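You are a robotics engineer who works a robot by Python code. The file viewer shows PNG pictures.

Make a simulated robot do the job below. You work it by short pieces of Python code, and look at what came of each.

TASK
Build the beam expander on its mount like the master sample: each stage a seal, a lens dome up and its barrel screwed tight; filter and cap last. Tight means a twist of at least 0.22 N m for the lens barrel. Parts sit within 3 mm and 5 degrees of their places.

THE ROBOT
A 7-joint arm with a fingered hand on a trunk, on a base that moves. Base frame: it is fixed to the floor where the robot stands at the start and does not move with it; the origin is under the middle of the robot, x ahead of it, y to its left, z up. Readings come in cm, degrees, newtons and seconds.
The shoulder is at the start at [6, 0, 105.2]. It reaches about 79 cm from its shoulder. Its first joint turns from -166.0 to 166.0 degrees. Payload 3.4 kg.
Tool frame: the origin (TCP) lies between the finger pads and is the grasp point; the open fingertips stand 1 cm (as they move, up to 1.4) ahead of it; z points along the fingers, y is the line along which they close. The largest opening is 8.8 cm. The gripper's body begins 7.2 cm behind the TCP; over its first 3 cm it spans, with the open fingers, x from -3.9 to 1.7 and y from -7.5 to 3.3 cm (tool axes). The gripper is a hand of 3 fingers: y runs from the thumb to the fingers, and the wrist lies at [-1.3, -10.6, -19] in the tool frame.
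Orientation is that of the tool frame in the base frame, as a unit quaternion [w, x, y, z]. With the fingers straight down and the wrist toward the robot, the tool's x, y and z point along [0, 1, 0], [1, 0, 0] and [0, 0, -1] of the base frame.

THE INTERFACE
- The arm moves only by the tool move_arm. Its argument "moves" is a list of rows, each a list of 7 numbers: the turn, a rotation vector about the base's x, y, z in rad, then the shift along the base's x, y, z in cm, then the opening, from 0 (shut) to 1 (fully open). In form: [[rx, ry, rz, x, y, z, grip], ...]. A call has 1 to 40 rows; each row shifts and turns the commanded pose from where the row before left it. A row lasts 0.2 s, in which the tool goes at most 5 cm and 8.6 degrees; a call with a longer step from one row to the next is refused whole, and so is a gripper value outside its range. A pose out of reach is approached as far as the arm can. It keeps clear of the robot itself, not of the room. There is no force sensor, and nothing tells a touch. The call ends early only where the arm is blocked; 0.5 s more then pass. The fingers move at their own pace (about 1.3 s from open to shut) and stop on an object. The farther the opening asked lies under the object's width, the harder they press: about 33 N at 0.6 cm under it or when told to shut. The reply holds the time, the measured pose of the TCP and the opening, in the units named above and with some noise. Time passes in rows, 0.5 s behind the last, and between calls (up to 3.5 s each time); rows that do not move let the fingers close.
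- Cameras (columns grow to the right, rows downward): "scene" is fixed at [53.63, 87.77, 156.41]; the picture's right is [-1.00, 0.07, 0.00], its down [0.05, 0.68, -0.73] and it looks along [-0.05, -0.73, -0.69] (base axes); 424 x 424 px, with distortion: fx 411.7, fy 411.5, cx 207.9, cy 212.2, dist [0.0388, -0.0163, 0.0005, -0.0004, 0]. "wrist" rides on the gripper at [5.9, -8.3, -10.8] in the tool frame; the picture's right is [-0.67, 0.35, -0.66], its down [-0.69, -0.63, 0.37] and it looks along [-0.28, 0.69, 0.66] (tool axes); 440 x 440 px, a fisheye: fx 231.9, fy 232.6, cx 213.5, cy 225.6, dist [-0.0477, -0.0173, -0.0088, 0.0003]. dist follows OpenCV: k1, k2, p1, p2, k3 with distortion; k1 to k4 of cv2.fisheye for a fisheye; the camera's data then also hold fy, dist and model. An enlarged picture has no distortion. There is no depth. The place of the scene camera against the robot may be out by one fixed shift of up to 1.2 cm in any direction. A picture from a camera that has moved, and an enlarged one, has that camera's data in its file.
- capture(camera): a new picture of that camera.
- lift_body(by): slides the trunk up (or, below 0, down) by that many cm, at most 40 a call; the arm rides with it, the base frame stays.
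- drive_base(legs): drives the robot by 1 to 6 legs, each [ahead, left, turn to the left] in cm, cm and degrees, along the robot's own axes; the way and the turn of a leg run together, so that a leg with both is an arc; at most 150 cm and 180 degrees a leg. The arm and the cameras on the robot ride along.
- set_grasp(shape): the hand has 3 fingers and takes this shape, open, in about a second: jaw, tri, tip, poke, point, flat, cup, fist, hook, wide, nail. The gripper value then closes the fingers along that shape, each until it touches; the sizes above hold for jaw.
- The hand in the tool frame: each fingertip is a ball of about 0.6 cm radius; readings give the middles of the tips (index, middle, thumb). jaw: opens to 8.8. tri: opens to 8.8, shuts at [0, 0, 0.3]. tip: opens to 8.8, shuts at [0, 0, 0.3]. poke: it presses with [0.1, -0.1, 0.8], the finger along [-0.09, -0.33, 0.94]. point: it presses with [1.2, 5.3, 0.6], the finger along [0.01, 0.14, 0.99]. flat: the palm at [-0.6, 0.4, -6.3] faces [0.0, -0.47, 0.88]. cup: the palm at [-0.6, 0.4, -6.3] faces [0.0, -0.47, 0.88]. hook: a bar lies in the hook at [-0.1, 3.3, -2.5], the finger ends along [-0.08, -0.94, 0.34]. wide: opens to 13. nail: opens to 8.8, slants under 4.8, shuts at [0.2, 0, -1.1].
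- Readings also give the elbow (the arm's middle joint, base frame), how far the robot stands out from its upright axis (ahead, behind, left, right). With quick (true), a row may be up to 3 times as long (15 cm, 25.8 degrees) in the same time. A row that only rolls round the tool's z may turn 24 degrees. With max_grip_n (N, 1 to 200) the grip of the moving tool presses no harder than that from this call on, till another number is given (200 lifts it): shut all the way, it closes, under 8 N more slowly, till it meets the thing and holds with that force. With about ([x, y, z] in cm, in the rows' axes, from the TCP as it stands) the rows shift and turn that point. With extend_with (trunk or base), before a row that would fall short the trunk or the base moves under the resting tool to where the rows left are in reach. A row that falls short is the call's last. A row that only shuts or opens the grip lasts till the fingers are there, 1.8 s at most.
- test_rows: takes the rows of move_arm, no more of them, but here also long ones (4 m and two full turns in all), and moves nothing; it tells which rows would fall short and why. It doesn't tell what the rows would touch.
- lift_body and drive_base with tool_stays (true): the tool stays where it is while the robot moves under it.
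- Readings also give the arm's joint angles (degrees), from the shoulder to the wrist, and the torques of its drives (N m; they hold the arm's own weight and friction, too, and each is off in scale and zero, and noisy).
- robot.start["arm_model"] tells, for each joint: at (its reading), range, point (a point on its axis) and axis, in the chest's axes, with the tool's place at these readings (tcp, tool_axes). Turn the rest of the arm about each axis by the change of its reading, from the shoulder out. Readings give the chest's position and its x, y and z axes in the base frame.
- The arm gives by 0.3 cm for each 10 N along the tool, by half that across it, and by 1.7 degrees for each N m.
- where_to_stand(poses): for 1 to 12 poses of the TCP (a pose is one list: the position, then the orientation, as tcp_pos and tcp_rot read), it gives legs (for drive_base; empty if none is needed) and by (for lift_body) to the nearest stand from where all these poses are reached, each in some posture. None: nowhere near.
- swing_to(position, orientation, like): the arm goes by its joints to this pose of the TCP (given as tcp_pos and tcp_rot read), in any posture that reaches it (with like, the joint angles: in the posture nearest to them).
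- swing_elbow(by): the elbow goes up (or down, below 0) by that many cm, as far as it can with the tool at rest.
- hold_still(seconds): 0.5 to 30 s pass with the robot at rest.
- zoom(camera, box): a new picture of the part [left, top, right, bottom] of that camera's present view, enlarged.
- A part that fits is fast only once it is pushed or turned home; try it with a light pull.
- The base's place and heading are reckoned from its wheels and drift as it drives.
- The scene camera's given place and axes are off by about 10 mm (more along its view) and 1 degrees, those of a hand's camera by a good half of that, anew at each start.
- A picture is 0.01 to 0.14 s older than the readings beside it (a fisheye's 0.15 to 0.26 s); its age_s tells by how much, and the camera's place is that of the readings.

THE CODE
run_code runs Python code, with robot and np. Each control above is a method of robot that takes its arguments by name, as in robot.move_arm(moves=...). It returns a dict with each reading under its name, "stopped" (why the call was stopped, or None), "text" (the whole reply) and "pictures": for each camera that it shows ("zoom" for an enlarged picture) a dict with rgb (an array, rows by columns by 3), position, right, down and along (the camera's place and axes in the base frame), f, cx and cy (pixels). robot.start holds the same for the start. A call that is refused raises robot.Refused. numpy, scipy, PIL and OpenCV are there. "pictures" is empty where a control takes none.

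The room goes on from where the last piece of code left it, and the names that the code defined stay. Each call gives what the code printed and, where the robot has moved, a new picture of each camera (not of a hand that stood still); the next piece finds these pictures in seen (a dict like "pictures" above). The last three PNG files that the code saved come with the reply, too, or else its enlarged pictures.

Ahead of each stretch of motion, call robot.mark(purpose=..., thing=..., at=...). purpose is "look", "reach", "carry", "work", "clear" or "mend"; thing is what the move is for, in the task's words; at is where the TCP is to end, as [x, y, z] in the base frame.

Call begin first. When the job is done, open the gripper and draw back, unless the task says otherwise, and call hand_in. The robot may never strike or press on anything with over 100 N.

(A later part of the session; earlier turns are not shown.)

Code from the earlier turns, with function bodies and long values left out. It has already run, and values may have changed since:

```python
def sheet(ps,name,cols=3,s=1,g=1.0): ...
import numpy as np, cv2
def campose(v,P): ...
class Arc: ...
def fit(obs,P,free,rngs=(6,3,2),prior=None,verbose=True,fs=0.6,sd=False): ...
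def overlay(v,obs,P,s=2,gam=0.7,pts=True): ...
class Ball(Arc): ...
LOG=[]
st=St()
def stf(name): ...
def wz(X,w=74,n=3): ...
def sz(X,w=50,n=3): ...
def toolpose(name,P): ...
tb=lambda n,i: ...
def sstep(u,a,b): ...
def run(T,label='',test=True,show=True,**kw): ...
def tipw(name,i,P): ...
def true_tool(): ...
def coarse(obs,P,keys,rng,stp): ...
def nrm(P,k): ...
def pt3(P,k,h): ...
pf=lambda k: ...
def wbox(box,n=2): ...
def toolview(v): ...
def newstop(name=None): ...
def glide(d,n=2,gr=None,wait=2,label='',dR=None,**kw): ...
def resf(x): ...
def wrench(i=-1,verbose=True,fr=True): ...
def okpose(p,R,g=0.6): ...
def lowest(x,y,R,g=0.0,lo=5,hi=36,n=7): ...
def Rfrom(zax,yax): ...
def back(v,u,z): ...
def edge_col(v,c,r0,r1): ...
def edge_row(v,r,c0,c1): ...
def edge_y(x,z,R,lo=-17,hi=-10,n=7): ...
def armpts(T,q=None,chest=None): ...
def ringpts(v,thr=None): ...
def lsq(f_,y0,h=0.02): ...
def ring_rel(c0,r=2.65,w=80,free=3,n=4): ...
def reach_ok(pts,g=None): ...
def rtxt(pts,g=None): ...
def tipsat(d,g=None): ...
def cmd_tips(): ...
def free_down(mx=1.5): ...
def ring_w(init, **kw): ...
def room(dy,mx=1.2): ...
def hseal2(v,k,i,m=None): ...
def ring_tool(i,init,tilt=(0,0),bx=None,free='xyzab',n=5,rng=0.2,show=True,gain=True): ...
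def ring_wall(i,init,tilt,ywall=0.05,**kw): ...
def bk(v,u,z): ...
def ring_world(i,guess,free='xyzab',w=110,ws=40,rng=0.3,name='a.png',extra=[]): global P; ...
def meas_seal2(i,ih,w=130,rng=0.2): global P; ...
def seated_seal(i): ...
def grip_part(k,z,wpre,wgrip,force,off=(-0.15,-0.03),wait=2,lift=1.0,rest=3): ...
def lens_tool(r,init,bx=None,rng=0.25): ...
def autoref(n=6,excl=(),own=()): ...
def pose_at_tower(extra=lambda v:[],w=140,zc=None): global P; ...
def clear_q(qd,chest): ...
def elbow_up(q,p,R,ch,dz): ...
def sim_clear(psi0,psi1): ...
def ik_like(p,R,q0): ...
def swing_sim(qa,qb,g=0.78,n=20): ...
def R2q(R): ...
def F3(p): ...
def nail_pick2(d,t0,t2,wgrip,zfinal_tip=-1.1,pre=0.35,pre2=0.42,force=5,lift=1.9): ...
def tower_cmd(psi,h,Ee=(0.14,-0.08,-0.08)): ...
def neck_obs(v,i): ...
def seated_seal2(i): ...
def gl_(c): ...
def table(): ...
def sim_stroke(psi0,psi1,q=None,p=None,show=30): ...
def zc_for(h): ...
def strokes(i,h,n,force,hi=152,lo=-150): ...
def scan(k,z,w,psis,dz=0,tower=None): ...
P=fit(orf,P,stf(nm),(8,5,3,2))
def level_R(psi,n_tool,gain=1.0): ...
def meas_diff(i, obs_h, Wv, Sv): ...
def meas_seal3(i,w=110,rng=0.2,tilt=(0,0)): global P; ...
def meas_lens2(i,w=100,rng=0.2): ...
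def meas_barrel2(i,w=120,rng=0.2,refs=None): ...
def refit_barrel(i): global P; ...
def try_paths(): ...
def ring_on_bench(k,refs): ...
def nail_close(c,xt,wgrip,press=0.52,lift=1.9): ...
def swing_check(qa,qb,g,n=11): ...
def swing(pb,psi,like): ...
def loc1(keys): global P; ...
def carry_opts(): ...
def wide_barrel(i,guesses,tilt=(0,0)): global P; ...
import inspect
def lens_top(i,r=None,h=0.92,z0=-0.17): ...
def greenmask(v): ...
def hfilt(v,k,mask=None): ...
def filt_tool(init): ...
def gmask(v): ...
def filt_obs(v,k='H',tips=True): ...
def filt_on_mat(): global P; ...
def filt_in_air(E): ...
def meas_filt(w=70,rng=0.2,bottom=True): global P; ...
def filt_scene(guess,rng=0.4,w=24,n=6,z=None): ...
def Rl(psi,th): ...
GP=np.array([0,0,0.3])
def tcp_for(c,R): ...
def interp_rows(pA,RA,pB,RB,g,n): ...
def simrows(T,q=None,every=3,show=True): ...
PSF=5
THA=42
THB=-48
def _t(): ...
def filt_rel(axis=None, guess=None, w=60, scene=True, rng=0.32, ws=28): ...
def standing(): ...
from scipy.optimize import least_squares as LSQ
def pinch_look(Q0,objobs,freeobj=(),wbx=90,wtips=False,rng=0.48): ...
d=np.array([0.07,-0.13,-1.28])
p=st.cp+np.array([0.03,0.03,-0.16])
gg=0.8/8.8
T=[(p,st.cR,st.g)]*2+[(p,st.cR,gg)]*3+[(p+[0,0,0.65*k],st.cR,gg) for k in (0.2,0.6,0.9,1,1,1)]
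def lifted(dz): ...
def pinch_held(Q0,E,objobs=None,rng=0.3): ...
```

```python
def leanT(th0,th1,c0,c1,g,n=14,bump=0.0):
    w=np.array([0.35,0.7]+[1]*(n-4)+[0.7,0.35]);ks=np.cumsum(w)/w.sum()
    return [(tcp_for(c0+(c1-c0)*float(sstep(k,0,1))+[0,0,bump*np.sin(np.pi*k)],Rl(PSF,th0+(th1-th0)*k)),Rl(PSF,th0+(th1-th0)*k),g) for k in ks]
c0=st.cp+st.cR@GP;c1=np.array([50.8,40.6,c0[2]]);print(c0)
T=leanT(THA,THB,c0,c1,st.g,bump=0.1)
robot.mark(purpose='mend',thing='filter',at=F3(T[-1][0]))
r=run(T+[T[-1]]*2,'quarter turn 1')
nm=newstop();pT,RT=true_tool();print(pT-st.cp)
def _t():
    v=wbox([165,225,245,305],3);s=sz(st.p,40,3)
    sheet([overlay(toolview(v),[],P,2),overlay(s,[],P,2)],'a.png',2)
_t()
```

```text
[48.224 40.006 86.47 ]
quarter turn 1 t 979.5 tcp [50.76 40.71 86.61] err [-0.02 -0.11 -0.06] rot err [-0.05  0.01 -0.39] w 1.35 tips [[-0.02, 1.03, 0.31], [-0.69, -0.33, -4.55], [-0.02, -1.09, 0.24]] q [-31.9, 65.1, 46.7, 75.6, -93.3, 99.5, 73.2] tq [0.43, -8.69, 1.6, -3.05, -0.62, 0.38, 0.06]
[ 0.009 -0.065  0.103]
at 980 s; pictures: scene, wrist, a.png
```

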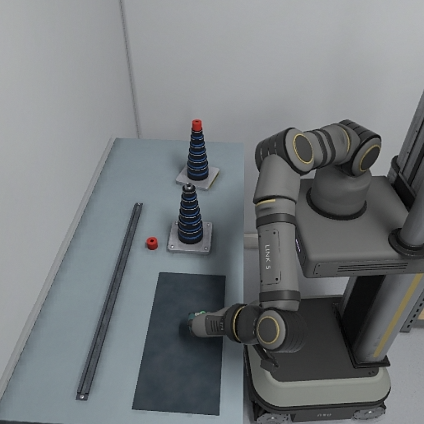

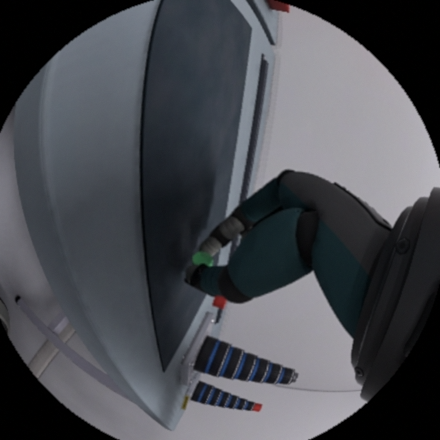

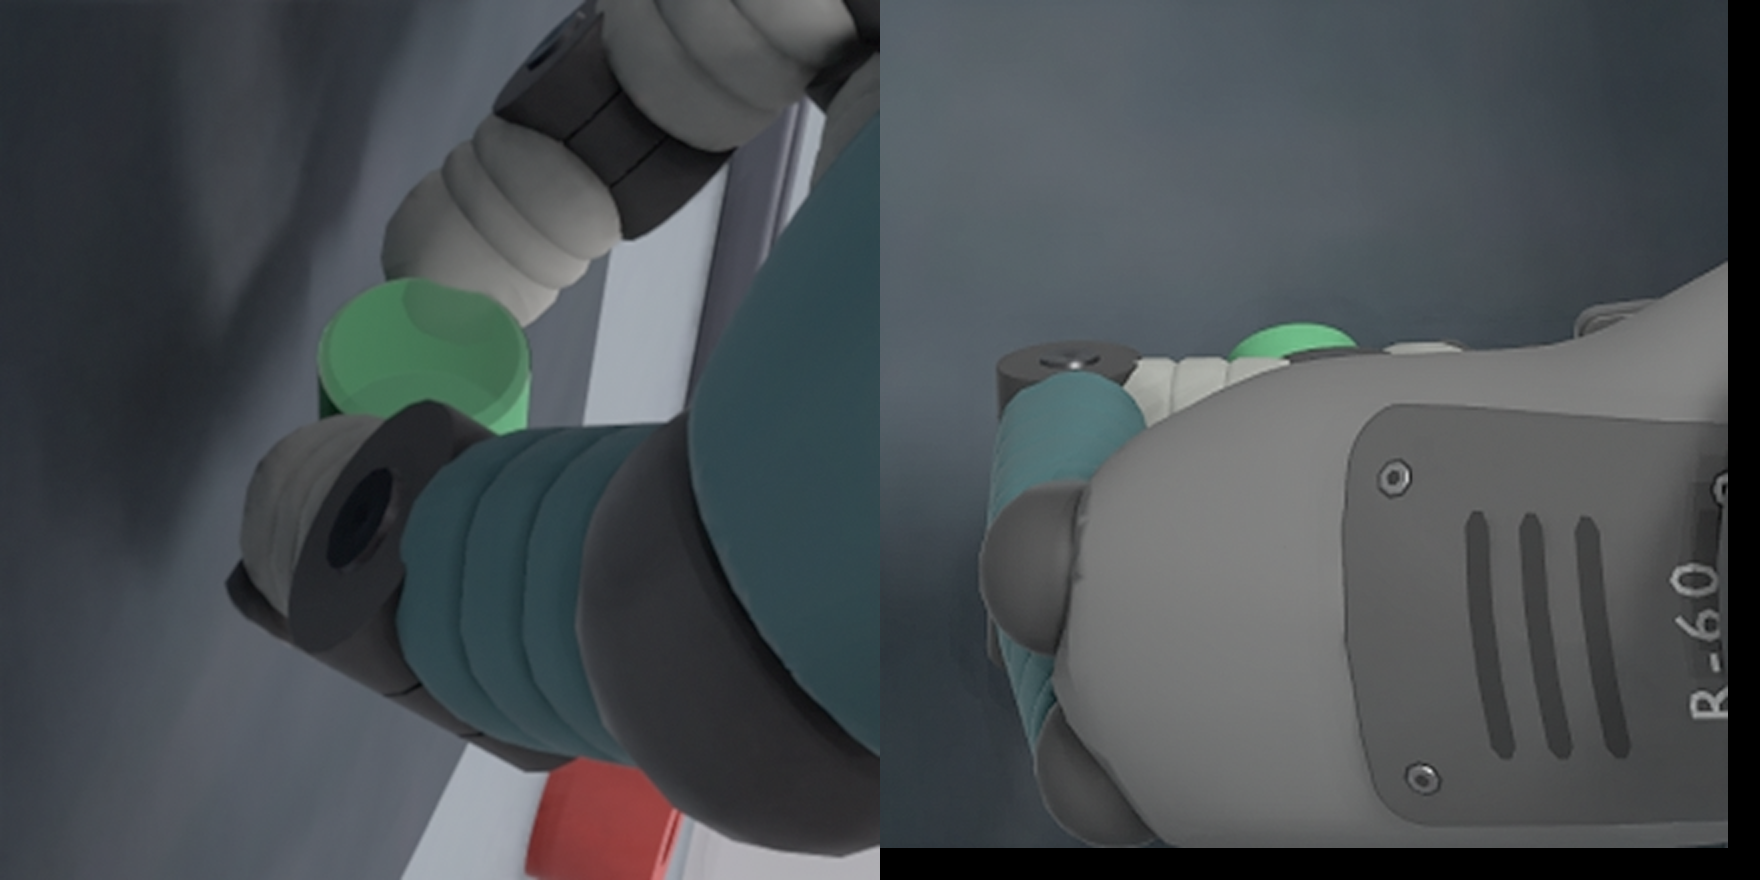

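```python
c0=st.cp+st.cR@GP;p=st.cp.copy()
robot.mark(purpose='mend',thing='filter',at=F3(p+[0,0,-0.54]))
run([(p+[0,0,-0.54*k],st.cR,st.g) for k in (0.3,0.75,1,1,1)],'lay down',test=False);wrench()
run([(st.cp,st.cR,2.2/8.8)],'open',test=False,max_grip_n=8)
def _t():
    nm=newstop();v=wbox([165,225,245,305],3)
    sheet([overlay(toolview(v),[],P,2)],'a.png',1)
_t()
```

```text
lay down t 980.6 tcp [50.81 40.82 86.15] err [ 0.03 -0.    0.02] rot err [-0.01 -0.1  -0.25] w 1.35 tips [[-0.02, 1.03, 0.31], [-0.69, -0.33, -4.55], [-0.02, -1.09, 0.24]] q [-32.3, 65.8, 46.2, 75.0, -93.5, 99.1, 73.5] tq [0.59, -8.54, 1.59, -3.26, -0.57, 0.47, 0.03]
302 lay down excess [ 0.27 -0.26  0.07  0.18  0.02  0.23 -0.12] F [-0.7 -1.   1. ] M [0.009 0.012 0.13 ] sd [0.41 0.52 0.36 0.08 0.06 0.09]
open t 982.2 tcp [50.81 40.82 86.16] err [ 0.03 -0.    0.03] rot err [-0.01 -0.1  -0.25] w 2.35 tips [[0.16, 1.7, 0.31], [-0.76, -0.4, -3.98], [0.04, -1.76, 0.13]] q [-32.3, 65.8, 46.3, 75.1, -93.5, 99.1, 73.5] tq [0.42, -8.59, 1.61, -3.4, -0.57, 0.46, 0.0]
at 982 s; pictures: scene, wrist, a.png
```

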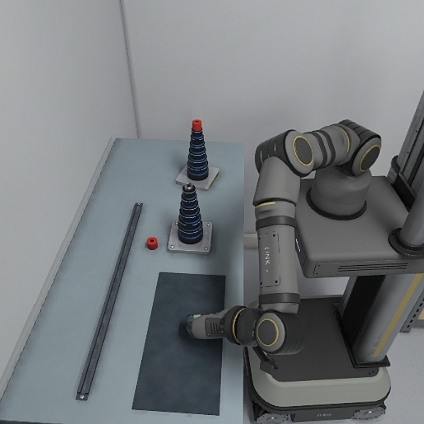

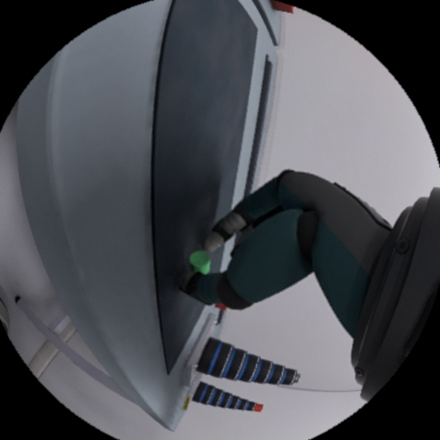

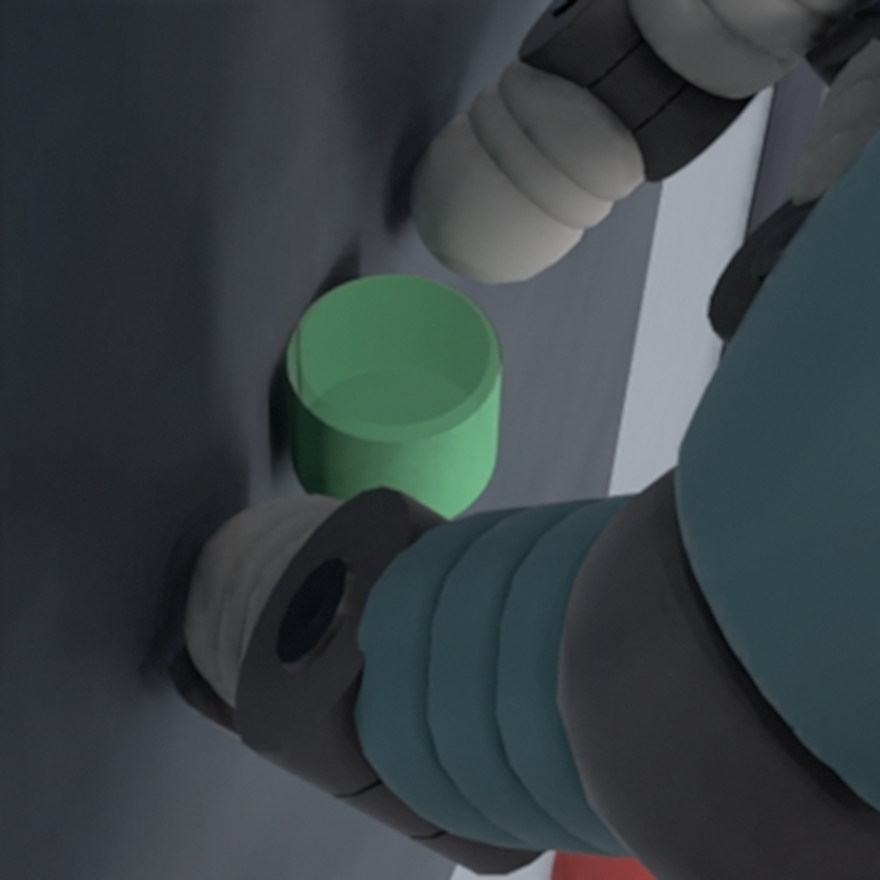

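```python
c0=st.cp+st.cR@GP;c1=c0+np.array([0.05,-0.42,0.22]);print(c0,c1)
T=leanT(THB,THA,c0,c1,st.g,bump=0.15)
robot.mark(purpose='mend',thing='filter',at=F3(T[-1][0]))
r=run(T+[T[-1]]*2,'lean back')
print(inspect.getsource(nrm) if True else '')
```

```text
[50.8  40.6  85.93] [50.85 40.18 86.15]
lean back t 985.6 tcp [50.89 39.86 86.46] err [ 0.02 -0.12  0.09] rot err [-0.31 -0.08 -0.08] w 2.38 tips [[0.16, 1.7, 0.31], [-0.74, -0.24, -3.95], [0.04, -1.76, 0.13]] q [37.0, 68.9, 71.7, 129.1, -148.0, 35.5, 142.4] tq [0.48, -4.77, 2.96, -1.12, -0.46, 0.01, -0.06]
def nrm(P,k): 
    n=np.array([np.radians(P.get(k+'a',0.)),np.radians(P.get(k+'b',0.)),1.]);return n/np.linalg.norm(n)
at 986 s; pictures: scene, wrist
```

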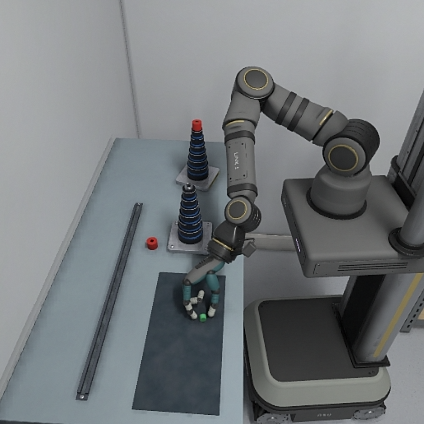

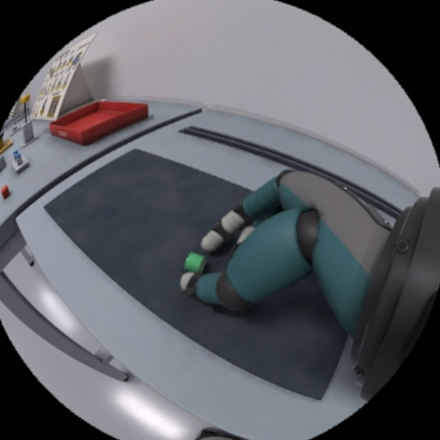

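```python
def gaxis(Q): a=np.radians(Q['Gyaw']);return np.array([-np.sin(a),np.cos(a),0.])
def lying_obs(v):
    o,_=campose(v,P);m=filt_obs(v)[0].mask;r=P['Fr'];hh=P['hf']/2
    s=1 if (o-lying_obs.c)@np.array([-0.087,0.996,0])>0 else -1
    end=lambda k:(lambda Q:(pt3(Q,'H',0.465)+k*s*hh*gaxis(Q),r,s*gaxis(Q)))
    return [Arc(v,end(-1),-80,80,-1,'g',mask=m),Arc(v,end(1),100,260,-1,'g',mask=m),Arc(v,end(1),-70,70,0,thr=1.0,mask=m)]
def lying(xy_,yaw=5):
    Q=dict(P);Q.update(Hx=xy_[0],Hy=xy_[1],Hz=85.312+P['Fr']-0.465,Ha=0,Hb=0,Gyaw=yaw);lying_obs.c=pt3(Q,'H',0.465);return Q
def _t():
    newstop();Q=lying((50.9,40.55));Sv=sz(pt3(Q,'H',0.465),26,5);o=lying_obs(Sv)
    Q=coarse(o,Q,['Hx','Hy'],0.6,0.04);Q=fit(o,Q,['Hx','Hy','Gyaw'],(6,3,2),sd=True);print(pt3(Q,'H',0.465),Q['Gyaw'],Q['_sd']);return Q
Ql=_t()
Qp,t0,t2,cc=pinch_look(Ql,lying_obs)
```

```text
n 91 med|r| 0.43 out 1%
[50.882 40.61  85.953] 3.5402729703848337 {'Hx': 0.003233860547914689, 'Hy': 0.0024009202334872273, 'Gyaw': 0.3888546703423137}
med res 0.42 true-cmd [0.128 0.075 0.103] sd [0.022 0.011 0.031] tips in tool [0.17 1.62 0.23] [ 0.07 -1.74  0.17]
tips from object middle [ 1.698 -0.133  0.469] [-1.63  -0.542  0.44 ] mid [ 0.034 -0.338  0.454] height over mat 1.11 1.08 object middle [50.882 40.61  85.953]
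at 986 s; pictures: a.png
```

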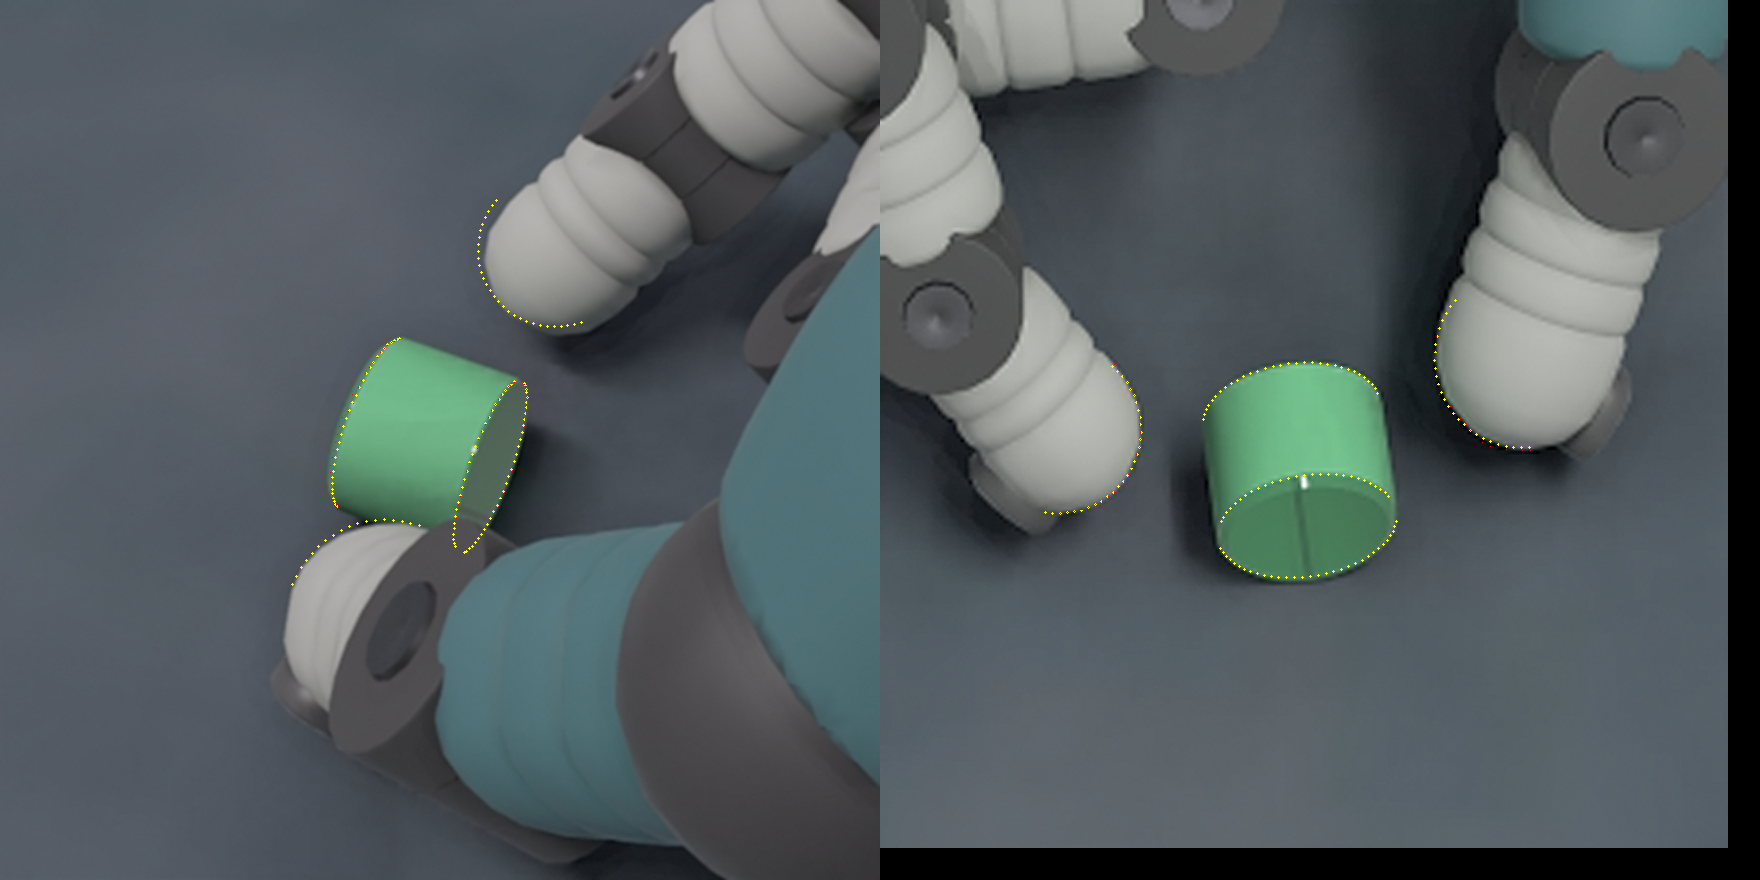

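```python
Qp,t0,t2,cc=pinch_look(Ql,lying_obs,wtips=True)
m_=(t0+t2)/2-cc;d=np.array([0.0,-0.15,0.0])-m_+np.array([0.03,0,-0.02]);print(d)
robot.mark(purpose='mend',thing='filter',at=F3(st.cp+d))
glide(d,n=2,wait=3,label='beside filter')
Qp,t0,t2,cc=pinch_look(Ql,lying_obs,wtips=True)
```

```text
med res 0.38 true-cmd [0.144 0.086 0.072] sd [0.018 0.01  0.025] tips in tool [0.1  1.6  0.22] [ 0.07 -1.76  0.15]
tips from object middle [ 1.699 -0.182  0.395] [-1.634 -0.548  0.422] mid [ 0.032 -0.365  0.408] height over mat 1.04 1.06 object middle [50.882 40.61  85.953]
[-0.002  0.215 -0.428]
beside filter t 986.7 tcp [50.98 40.04 86.11] err [ 0.11 -0.16  0.17] rot err [-0.31  0.07 -0.02] w 2.42 tips [[0.16, 1.7, 0.31], [-0.74, -0.24, -3.95], [0.04, -1.76, 0.13]] q [36.6, 69.4, 71.4, 128.7, -148.3, 35.7, 142.3] tq [-0.13, -4.83, 2.38, -0.4, -0.13, -0.2, -0.19]
med res 0.48 true-cmd [ 0.175 -0.045  0.246] sd [0.018 0.009 0.025] tips in tool [0.11 1.61 0.23] [ 0.1  -1.74  0.16]
tips from object middle [ 1.741 -0.09   0.139] [-1.59  -0.433  0.19 ] mid [ 0.076 -0.261  0.165] height over mat 0.78 0.83 object middle [50.882 40.61  85.953]
at 987 s; pictures: scene, wrist, a.png
```

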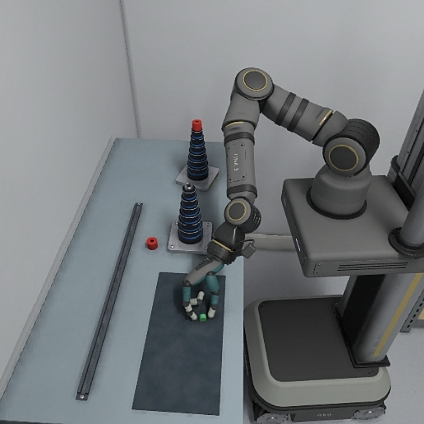

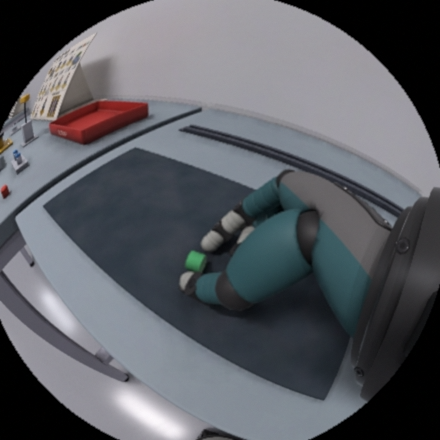

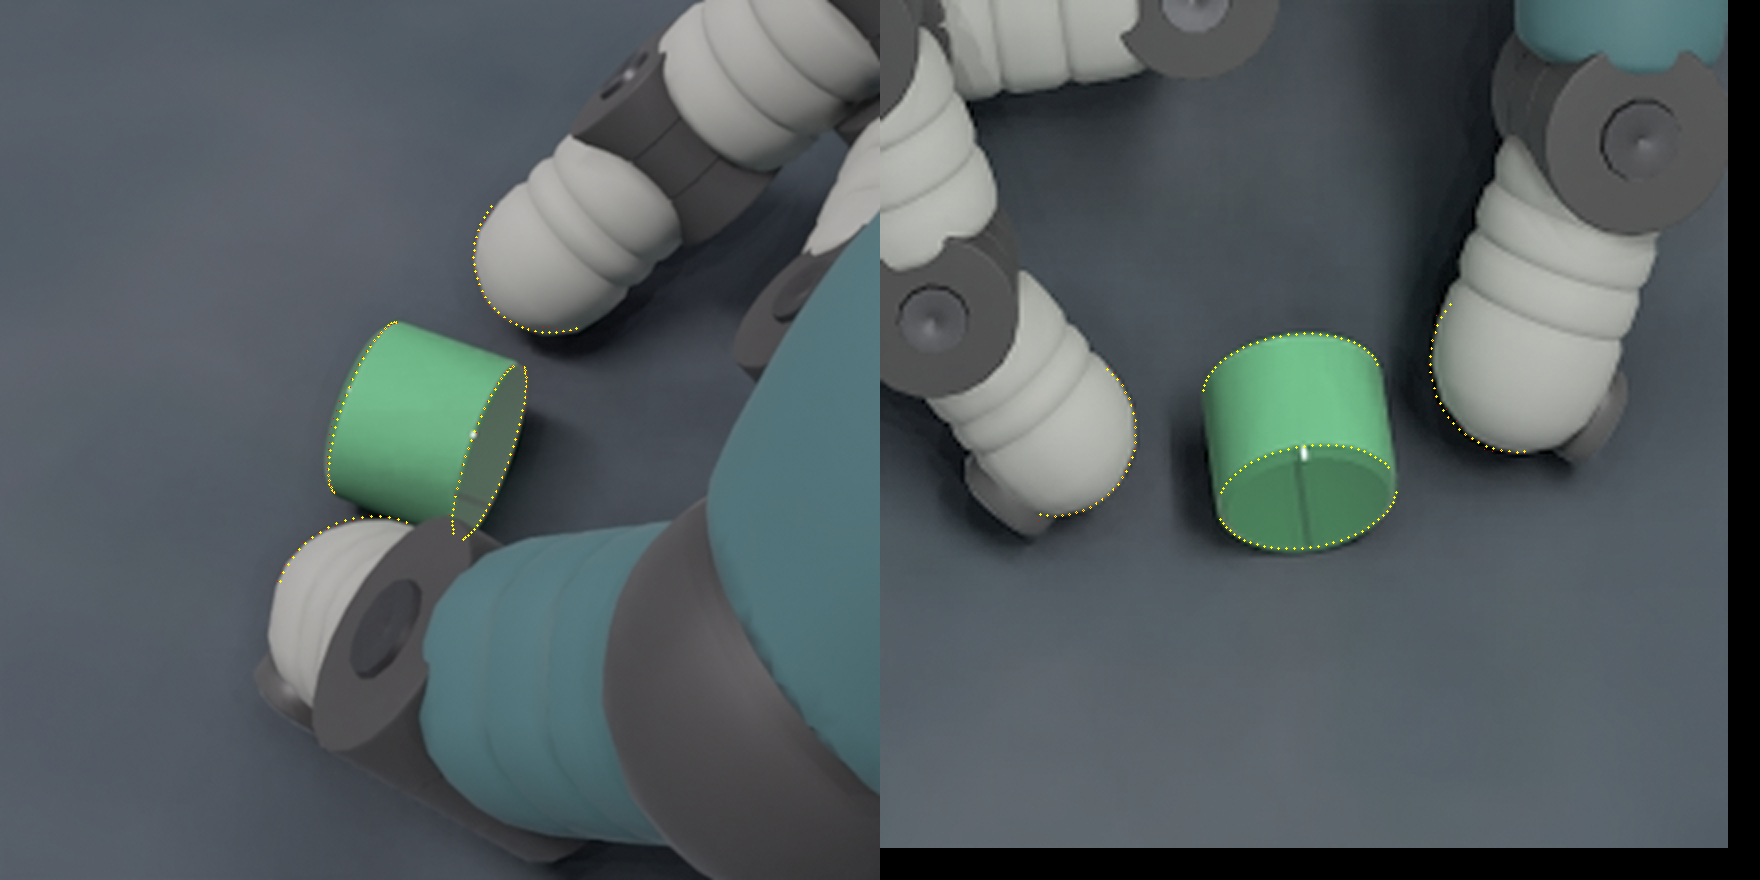

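```python
for i in (-1,-2): wrench(i)
for i,(l,r) in list(enumerate(LOG))[-10:]: print(i,l,r['tcp_pos'],r['fingertips'],r['joint torques'])
def _t():
    s=sz(st.p+[1.0,-1.2,0.3],36,4);w=wbox([195,205,275,285],3)
    sheet([overlay(toolview(w),[],P,2),overlay(s,[],P,2)],'a.png',2)
_t()
```

```text
305 beside filter excess [-0.46 -0.45 -0.86  0.68  0.39 -0.29 -0.02] F [-1.8 -1.1 -1.2] M [0.014 0.136 0.07 ] sd [0.64 1.09 0.78 0.07 0.07 0.09]
304 lean back excess [-0.02 -0.44 -0.34  0.15  0.09 -0.01  0.11] F [-0.5 -0.4 -0.2] M [ 0.045  0.023 -0.101] sd [0.65 1.09 0.79 0.07 0.07 0.09]
296 hover F lean [48.39, 39.98, 89.3] [[0.5, 1.88, 0.44], [-0.86, 1.73, 0.3], [-0.03, -1.84, 0.24]] [0.48, -4.68, 2.75, -1.53, -0.41, -0.01, -0.08]
297 tip [48.37, 39.93, 89.26] [[-0.02, 4.56, 0.36], [-0.84, -0.33, -3.48], [-0.01, -4.85, 0.23]] [0.27, -4.43, 2.81, -1.62, -0.49, 0.0, -0.03]
298 low hover [48.09, 39.83, 87.44] [[0.03, 1.6, 0.29], [-0.8, -0.25, -3.78], [0.02, -1.84, 0.26]] [0.43, -4.65, 3.0, -0.92, -0.52, -0.04, -0.03]
299 beside filter [48.29, 39.8, 86.28] [[-0.09, 1.75, 0.35], [-0.8, -0.25, -3.78], [0.02, -1.84, 0.26]] [0.45, -4.81, 3.05, -0.53, -0.48, -0.03, -0.03]
300 pinch F [48.25, 39.7, 86.73] [[-0.02, 1.03, 0.31], [-0.69, -0.33, -4.55], [-0.02, -1.09, 0.24]] [0.44, -4.52, 3.08, -0.64, -0.58, -0.05, -0.02]
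301 quarter turn 1 [50.76, 40.71, 86.61] [[-0.02, 1.03, 0.31], [-0.69, -0.33, -4.55], [-0.02, -1.09, 0.24]] [0.43, -8.69, 1.6, -3.05, -0.62, 0.38, 0.06]
302 lay down [50.81, 40.82, 86.15] [[-0.02, 1.03, 0.31], [-0.69, -0.33, -4.55], [-0.02, -1.09, 0.24]] [0.59, -8.54, 1.59, -3.26, -0.57, 0.47, 0.03]
303 open [50.81, 40.82, 86.16] [[0.16, 1.7, 0.31], [-0.76, -0.4, -3.98], [0.04, -1.76, 0.13]] [0.42, -8.59, 1.61, -3.4, -0.57, 0.46, 0.0]
304 lean back [50.89, 39.86, 86.46] [[0.16, 1.7, 0.31], [-0.74, -0.24, -3.95], [0.04, -1.76, 0.13]] [0.48, -4.77, 2.96, -1.12, -0.46, 0.01, -0.06]
305 beside filter [50.98, 40.04, 86.11] [[0.16, 1.7, 0.31], [-0.74, -0.24, -3.95], [0.04, -1.76, 0.13]] [-0.13, -4.83, 2.38, -0.4, -0.13, -0.2, -0.19]
at 987 s; pictures: a.png
```

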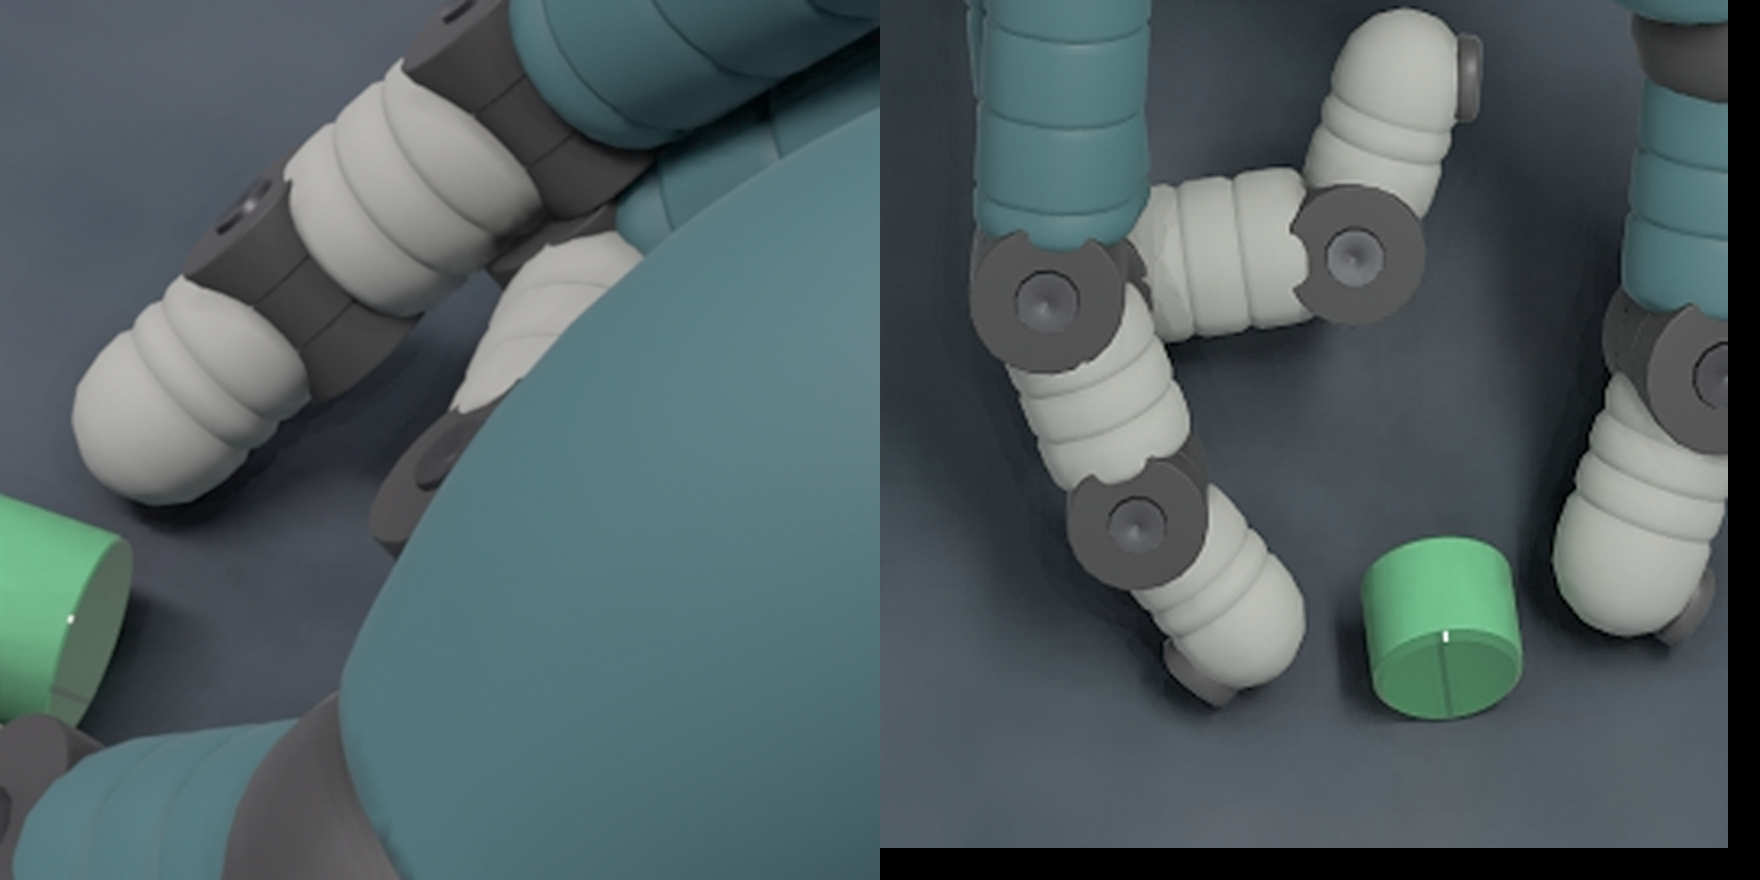

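```python
p=st.cp+np.array([-0.04,0.10,0.0]);gg=0.8/8.8
robot.mark(purpose='mend',thing='filter',at=F3(p+[0,0,0.7]))
T=[(p,st.cR,st.g)]*2+[(p,st.cR,gg)]*3+[(p+[0,0,0.72*k],st.cR,gg) for k in (0.2,0.6,0.9,1,1,1)]
run(T,'pinch F',test=False,max_grip_n=3.5)
Ql2=dict(Ql);Ql2['Hz']+=0.55
Qp,t0,t2,cc=pinch_look(Ql2,lying_obs,freeobj=('Hx','Hy','Hz'),wtips=True)
```

```text
pinch F t 990.0 tcp [50.89 40.19 86.7 ] err [ 0.06 -0.11  0.04] rot err [-0.28 -0.05 -0.15] w 0.93 tips [[-0.06, 1.1, 0.25], [-0.73, -0.26, -4.34], [0.09, -1.17, 0.27]] q [36.4, 68.6, 72.2, 128.8, -147.0, 35.9, 142.1] tq [0.38, -4.98, 3.09, -1.13, -0.47, -0.04, -0.03]
med res 0.76 true-cmd [0.049 0.156 0.086] sd [0.027 0.253 0.385] tips in tool [0.07 1.2  0.24] [ 0.09 -1.07  0.25]
tips from object middle [1.114 0.033 0.15 ] [-1.146 -0.144  0.158] mid [-0.016 -0.055  0.154] height over mat 1.3 1.31 object middle [50.937 40.736 86.465]
at 990 s; pictures: scene, wrist, a.png
```

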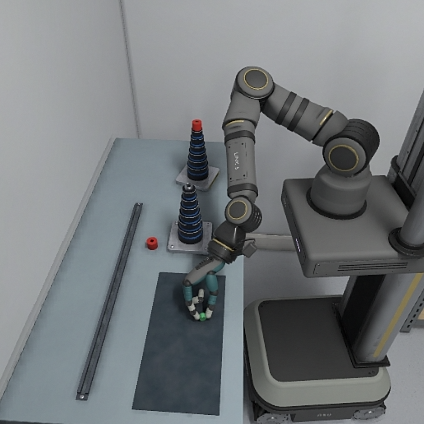

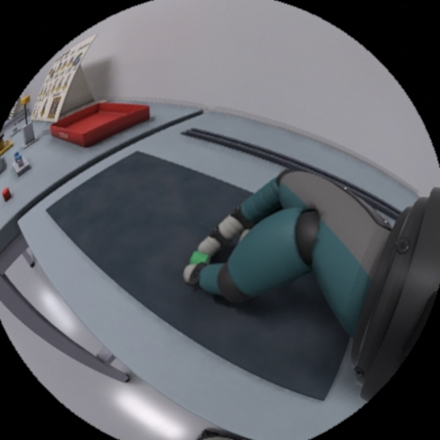

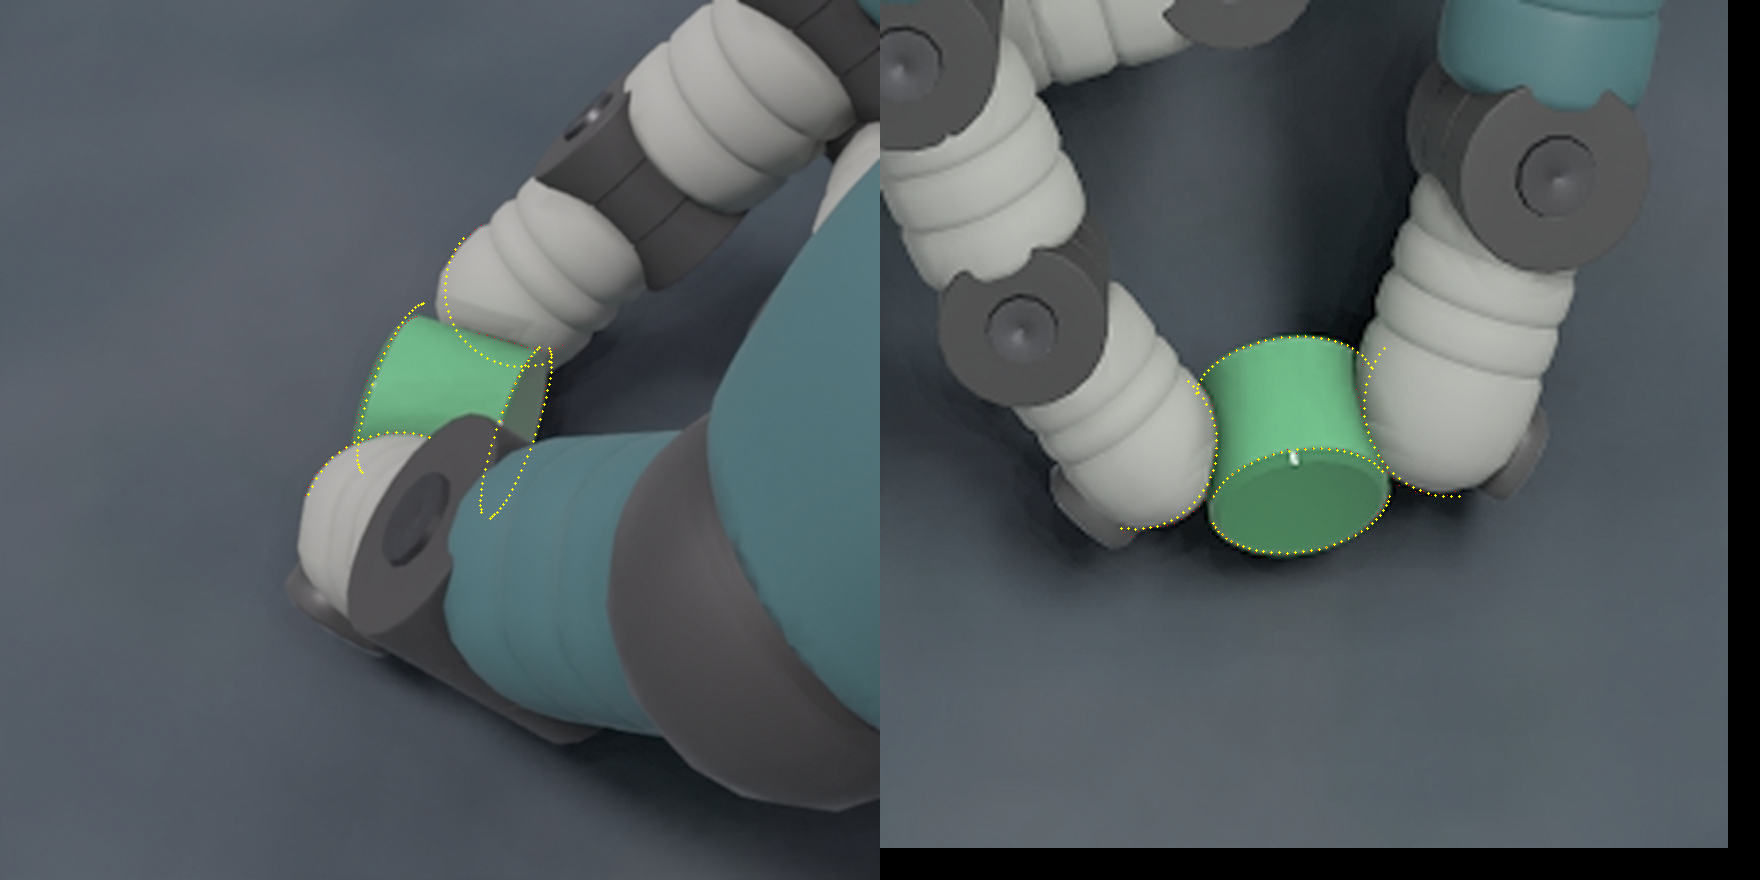

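```python
c0=st.cp+st.cR@GP;c1=np.array([c0[0],c0[1],86.25]);print(c0)
T=leanT(THA,THB,c0,c1,st.g,bump=0.12);p=T[-1][0]
T+=[(p+[0,0,-0.4*k],T[-1][1],st.g) for k in (0.35,0.8,1,1,1)]
robot.mark(purpose='mend',thing='filter',at=F3(T[-1][0]))
r=run(T,'quarter turn 2');wrench()
def _t():
    nm=newstop();v=wbox([165,225,245,305],3);return overlay(toolview(v),[],P,2)
imA=_t();sheet([imA],'a.png',1)
```

```text
[50.808 40.495 86.442]
quarter turn 2 t 993.9 tcp [50.75 40.84 86.06] err [-0.04  0.12  0.01] rot err [0.13 0.1  0.19] w 0.91 tips [[-0.06, 1.1, 0.25], [-0.73, -0.26, -4.34], [0.09, -0.95, 0.2]] q [-33.0, 64.7, 44.6, 75.6, -92.2, 97.8, 73.4] tq [0.93, -7.62, 1.0, -2.9, -0.17, 0.36, 0.02]
307 quarter turn 2 excess [ 0.69  0.85 -0.44  0.55  0.37  0.04 -0.13] F [-0.5 -1.9 -1.5] M [0.013 0.066 0.122] sd [0.41 0.52 0.36 0.08 0.06 0.09]
at 994 s; pictures: scene, wrist, a.png
```

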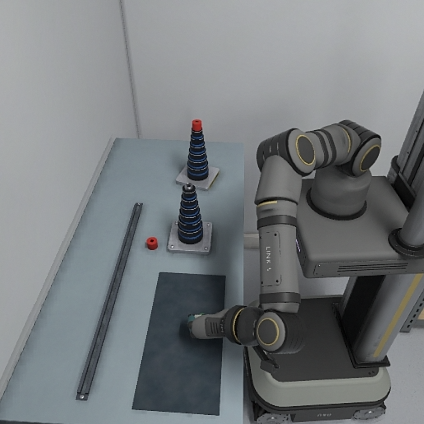

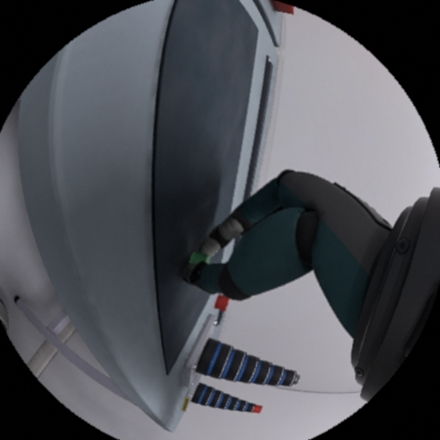

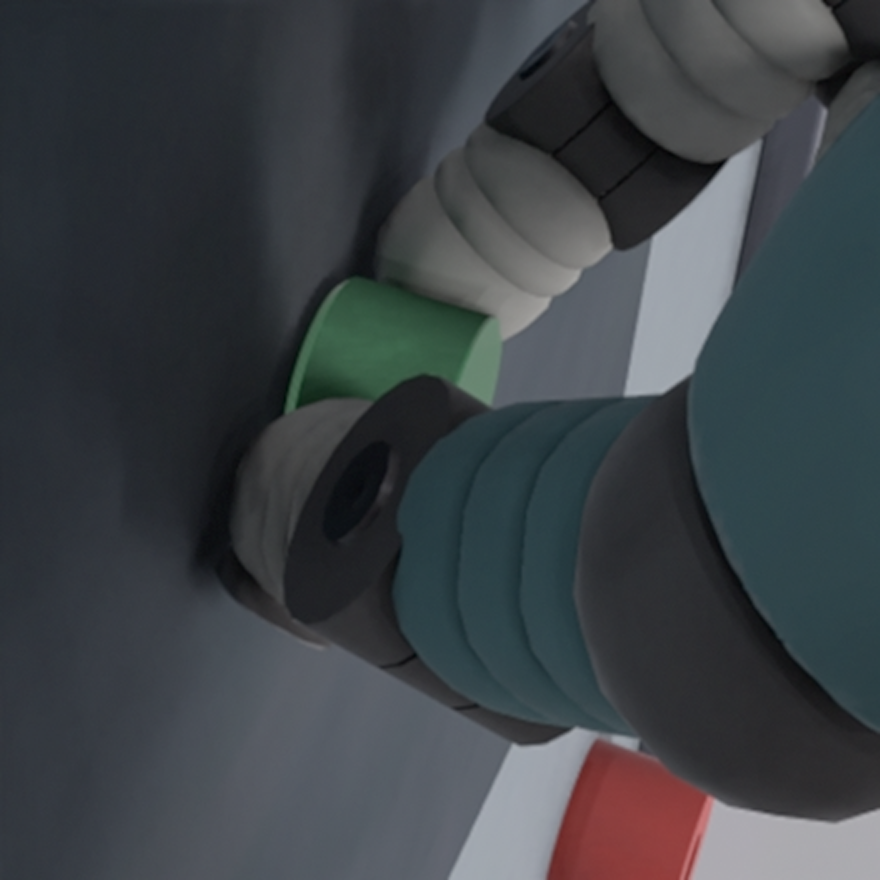

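```python
robot.mark(purpose='reach',thing='filter',at=F3(st.cp+[0,-0.2,0.35]))
run([(st.cp,st.cR,2.2/8.8)],'open',test=False,show=False,max_grip_n=8)
c0=st.cp+st.cR@GP;c1=np.array([c0[0]-0.0,c0[1]-0.0,86.08])
T=leanT(THB,0,c0,c1,st.g,n=9,bump=0.12)
r=run(T+[T[-1]]*2,'upright')
newstop();Qf,im=filt_scene(np.array([50.9,40.5]),rng=0.5);P['Fx'],P['Fy']=Qf['Hx'],Qf['Hy']
Qp,t0,t2,cc=pinch_look(standing(),filt_obs,wtips=True)
```

```text
upright t 998.0 tcp [50.88 40.36 86.43] err [ 0.07 -0.14  0.05] rot err [-0.15 -0.17  0.19] w 2.23 tips [[0.0, 1.67, 0.32], [-0.81, -0.3, -4.04], [0.04, -1.83, 0.22]] q [3.2, 47.6, 61.9, 111.9, -97.7, 57.3, 106.2] tq [-0.12, -5.67, 2.16, -3.53, -0.4, 0.22, -0.04]
n 64 med|r| 0.20 out 0%
filter at [51.074 40.413 85.312] tilt x 0.1
med res 0.62 true-cmd [0.197 0.014 0.003] sd [0.019 0.012 0.025] tips in tool [0.05 1.66 0.27] [ 0.05 -1.75  0.21]
tips from object middle [1.579 0.296 0.344] [-1.815 -0.008  0.393] mid [-0.118  0.144  0.368] height over mat 0.81 0.86 object middle [51.074 40.413 85.777]
at 998 s; pictures: scene, wrist, a.png
```

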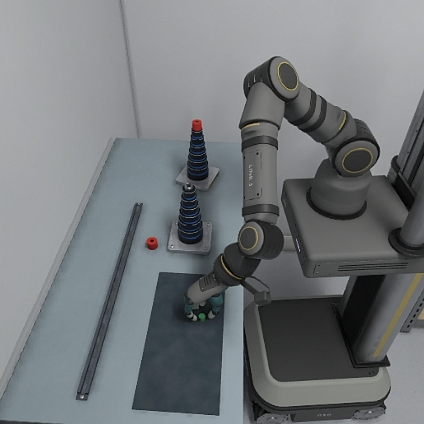

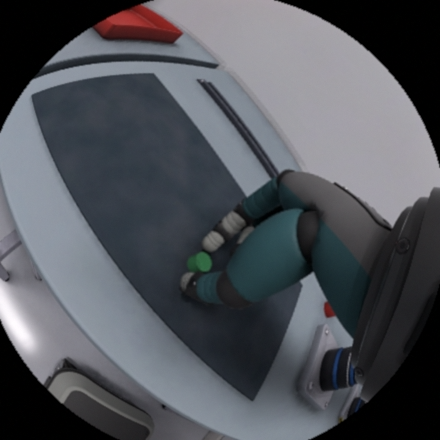

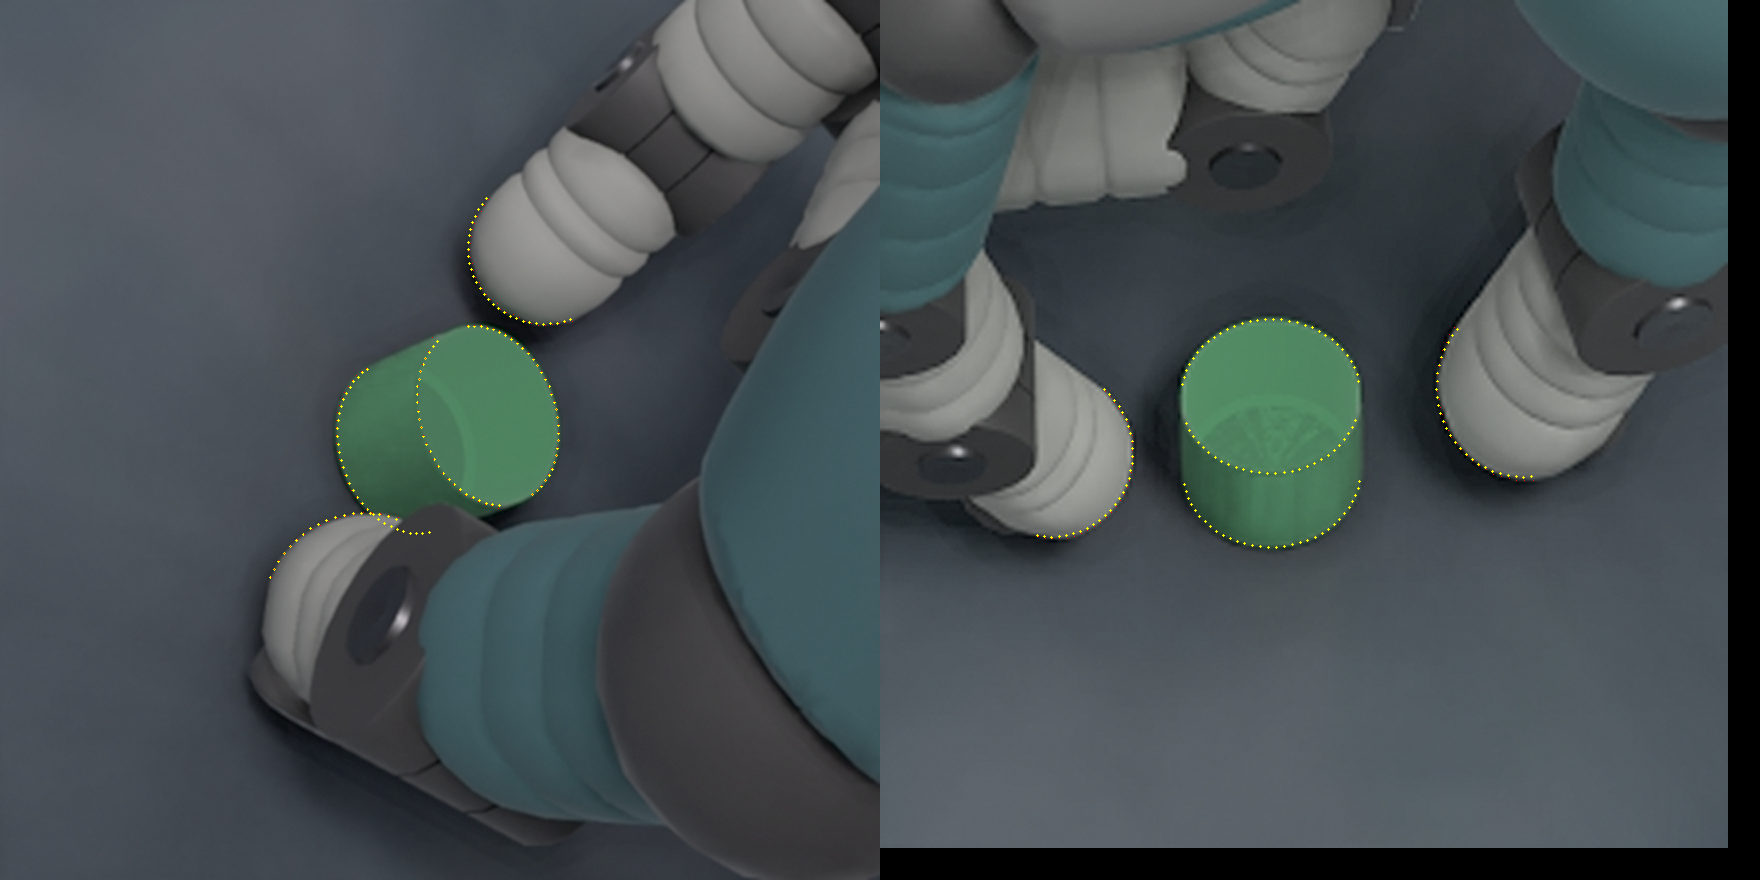

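```python
d=np.array([0.09,-0.16,-0.21])
robot.mark(purpose='reach',thing='filter',at=F3(st.cp+d))
glide(d,n=2,wait=3,label='beside filter')
Qp,t0,t2,cc=pinch_look(standing(),filt_obs,wtips=True,rng=0.32);wrench()
```

```text
beside filter t 999.0 tcp [50.96 40.34 86.26] err [0.06 0.   0.09] rot err [-0.24 -0.09  0.19] w 2.23 tips [[0.0, 1.67, 0.32], [-0.81, -0.3, -4.04], [-0.02, -1.84, 0.3]] q [3.3, 47.7, 61.7, 111.9, -98.0, 57.1, 106.3] tq [0.96, -5.74, 1.71, -3.18, -0.38, 0.24, -0.03]
med res 0.44 true-cmd [0.169 0.068 0.053] sd [0.019 0.012 0.025] tips in tool [0.02 1.67 0.29] [ 0.03 -1.73  0.25]
tips from object middle [1.656 0.158 0.156] [-1.73  -0.137  0.197] mid [-0.037  0.01   0.177] height over mat 0.62 0.66 object middle [51.074 40.413 85.777]
310 beside filter excess [ 0.57 -0.19 -0.45  0.22  0.14  0.15 -0.02] F [-0.2 -1.2 -0.1] M [0.03  0.034 0.005] sd [0.43 0.49 0.56 0.08 0.07 0.06]
at 999 s; pictures: scene, wrist, a.png
```

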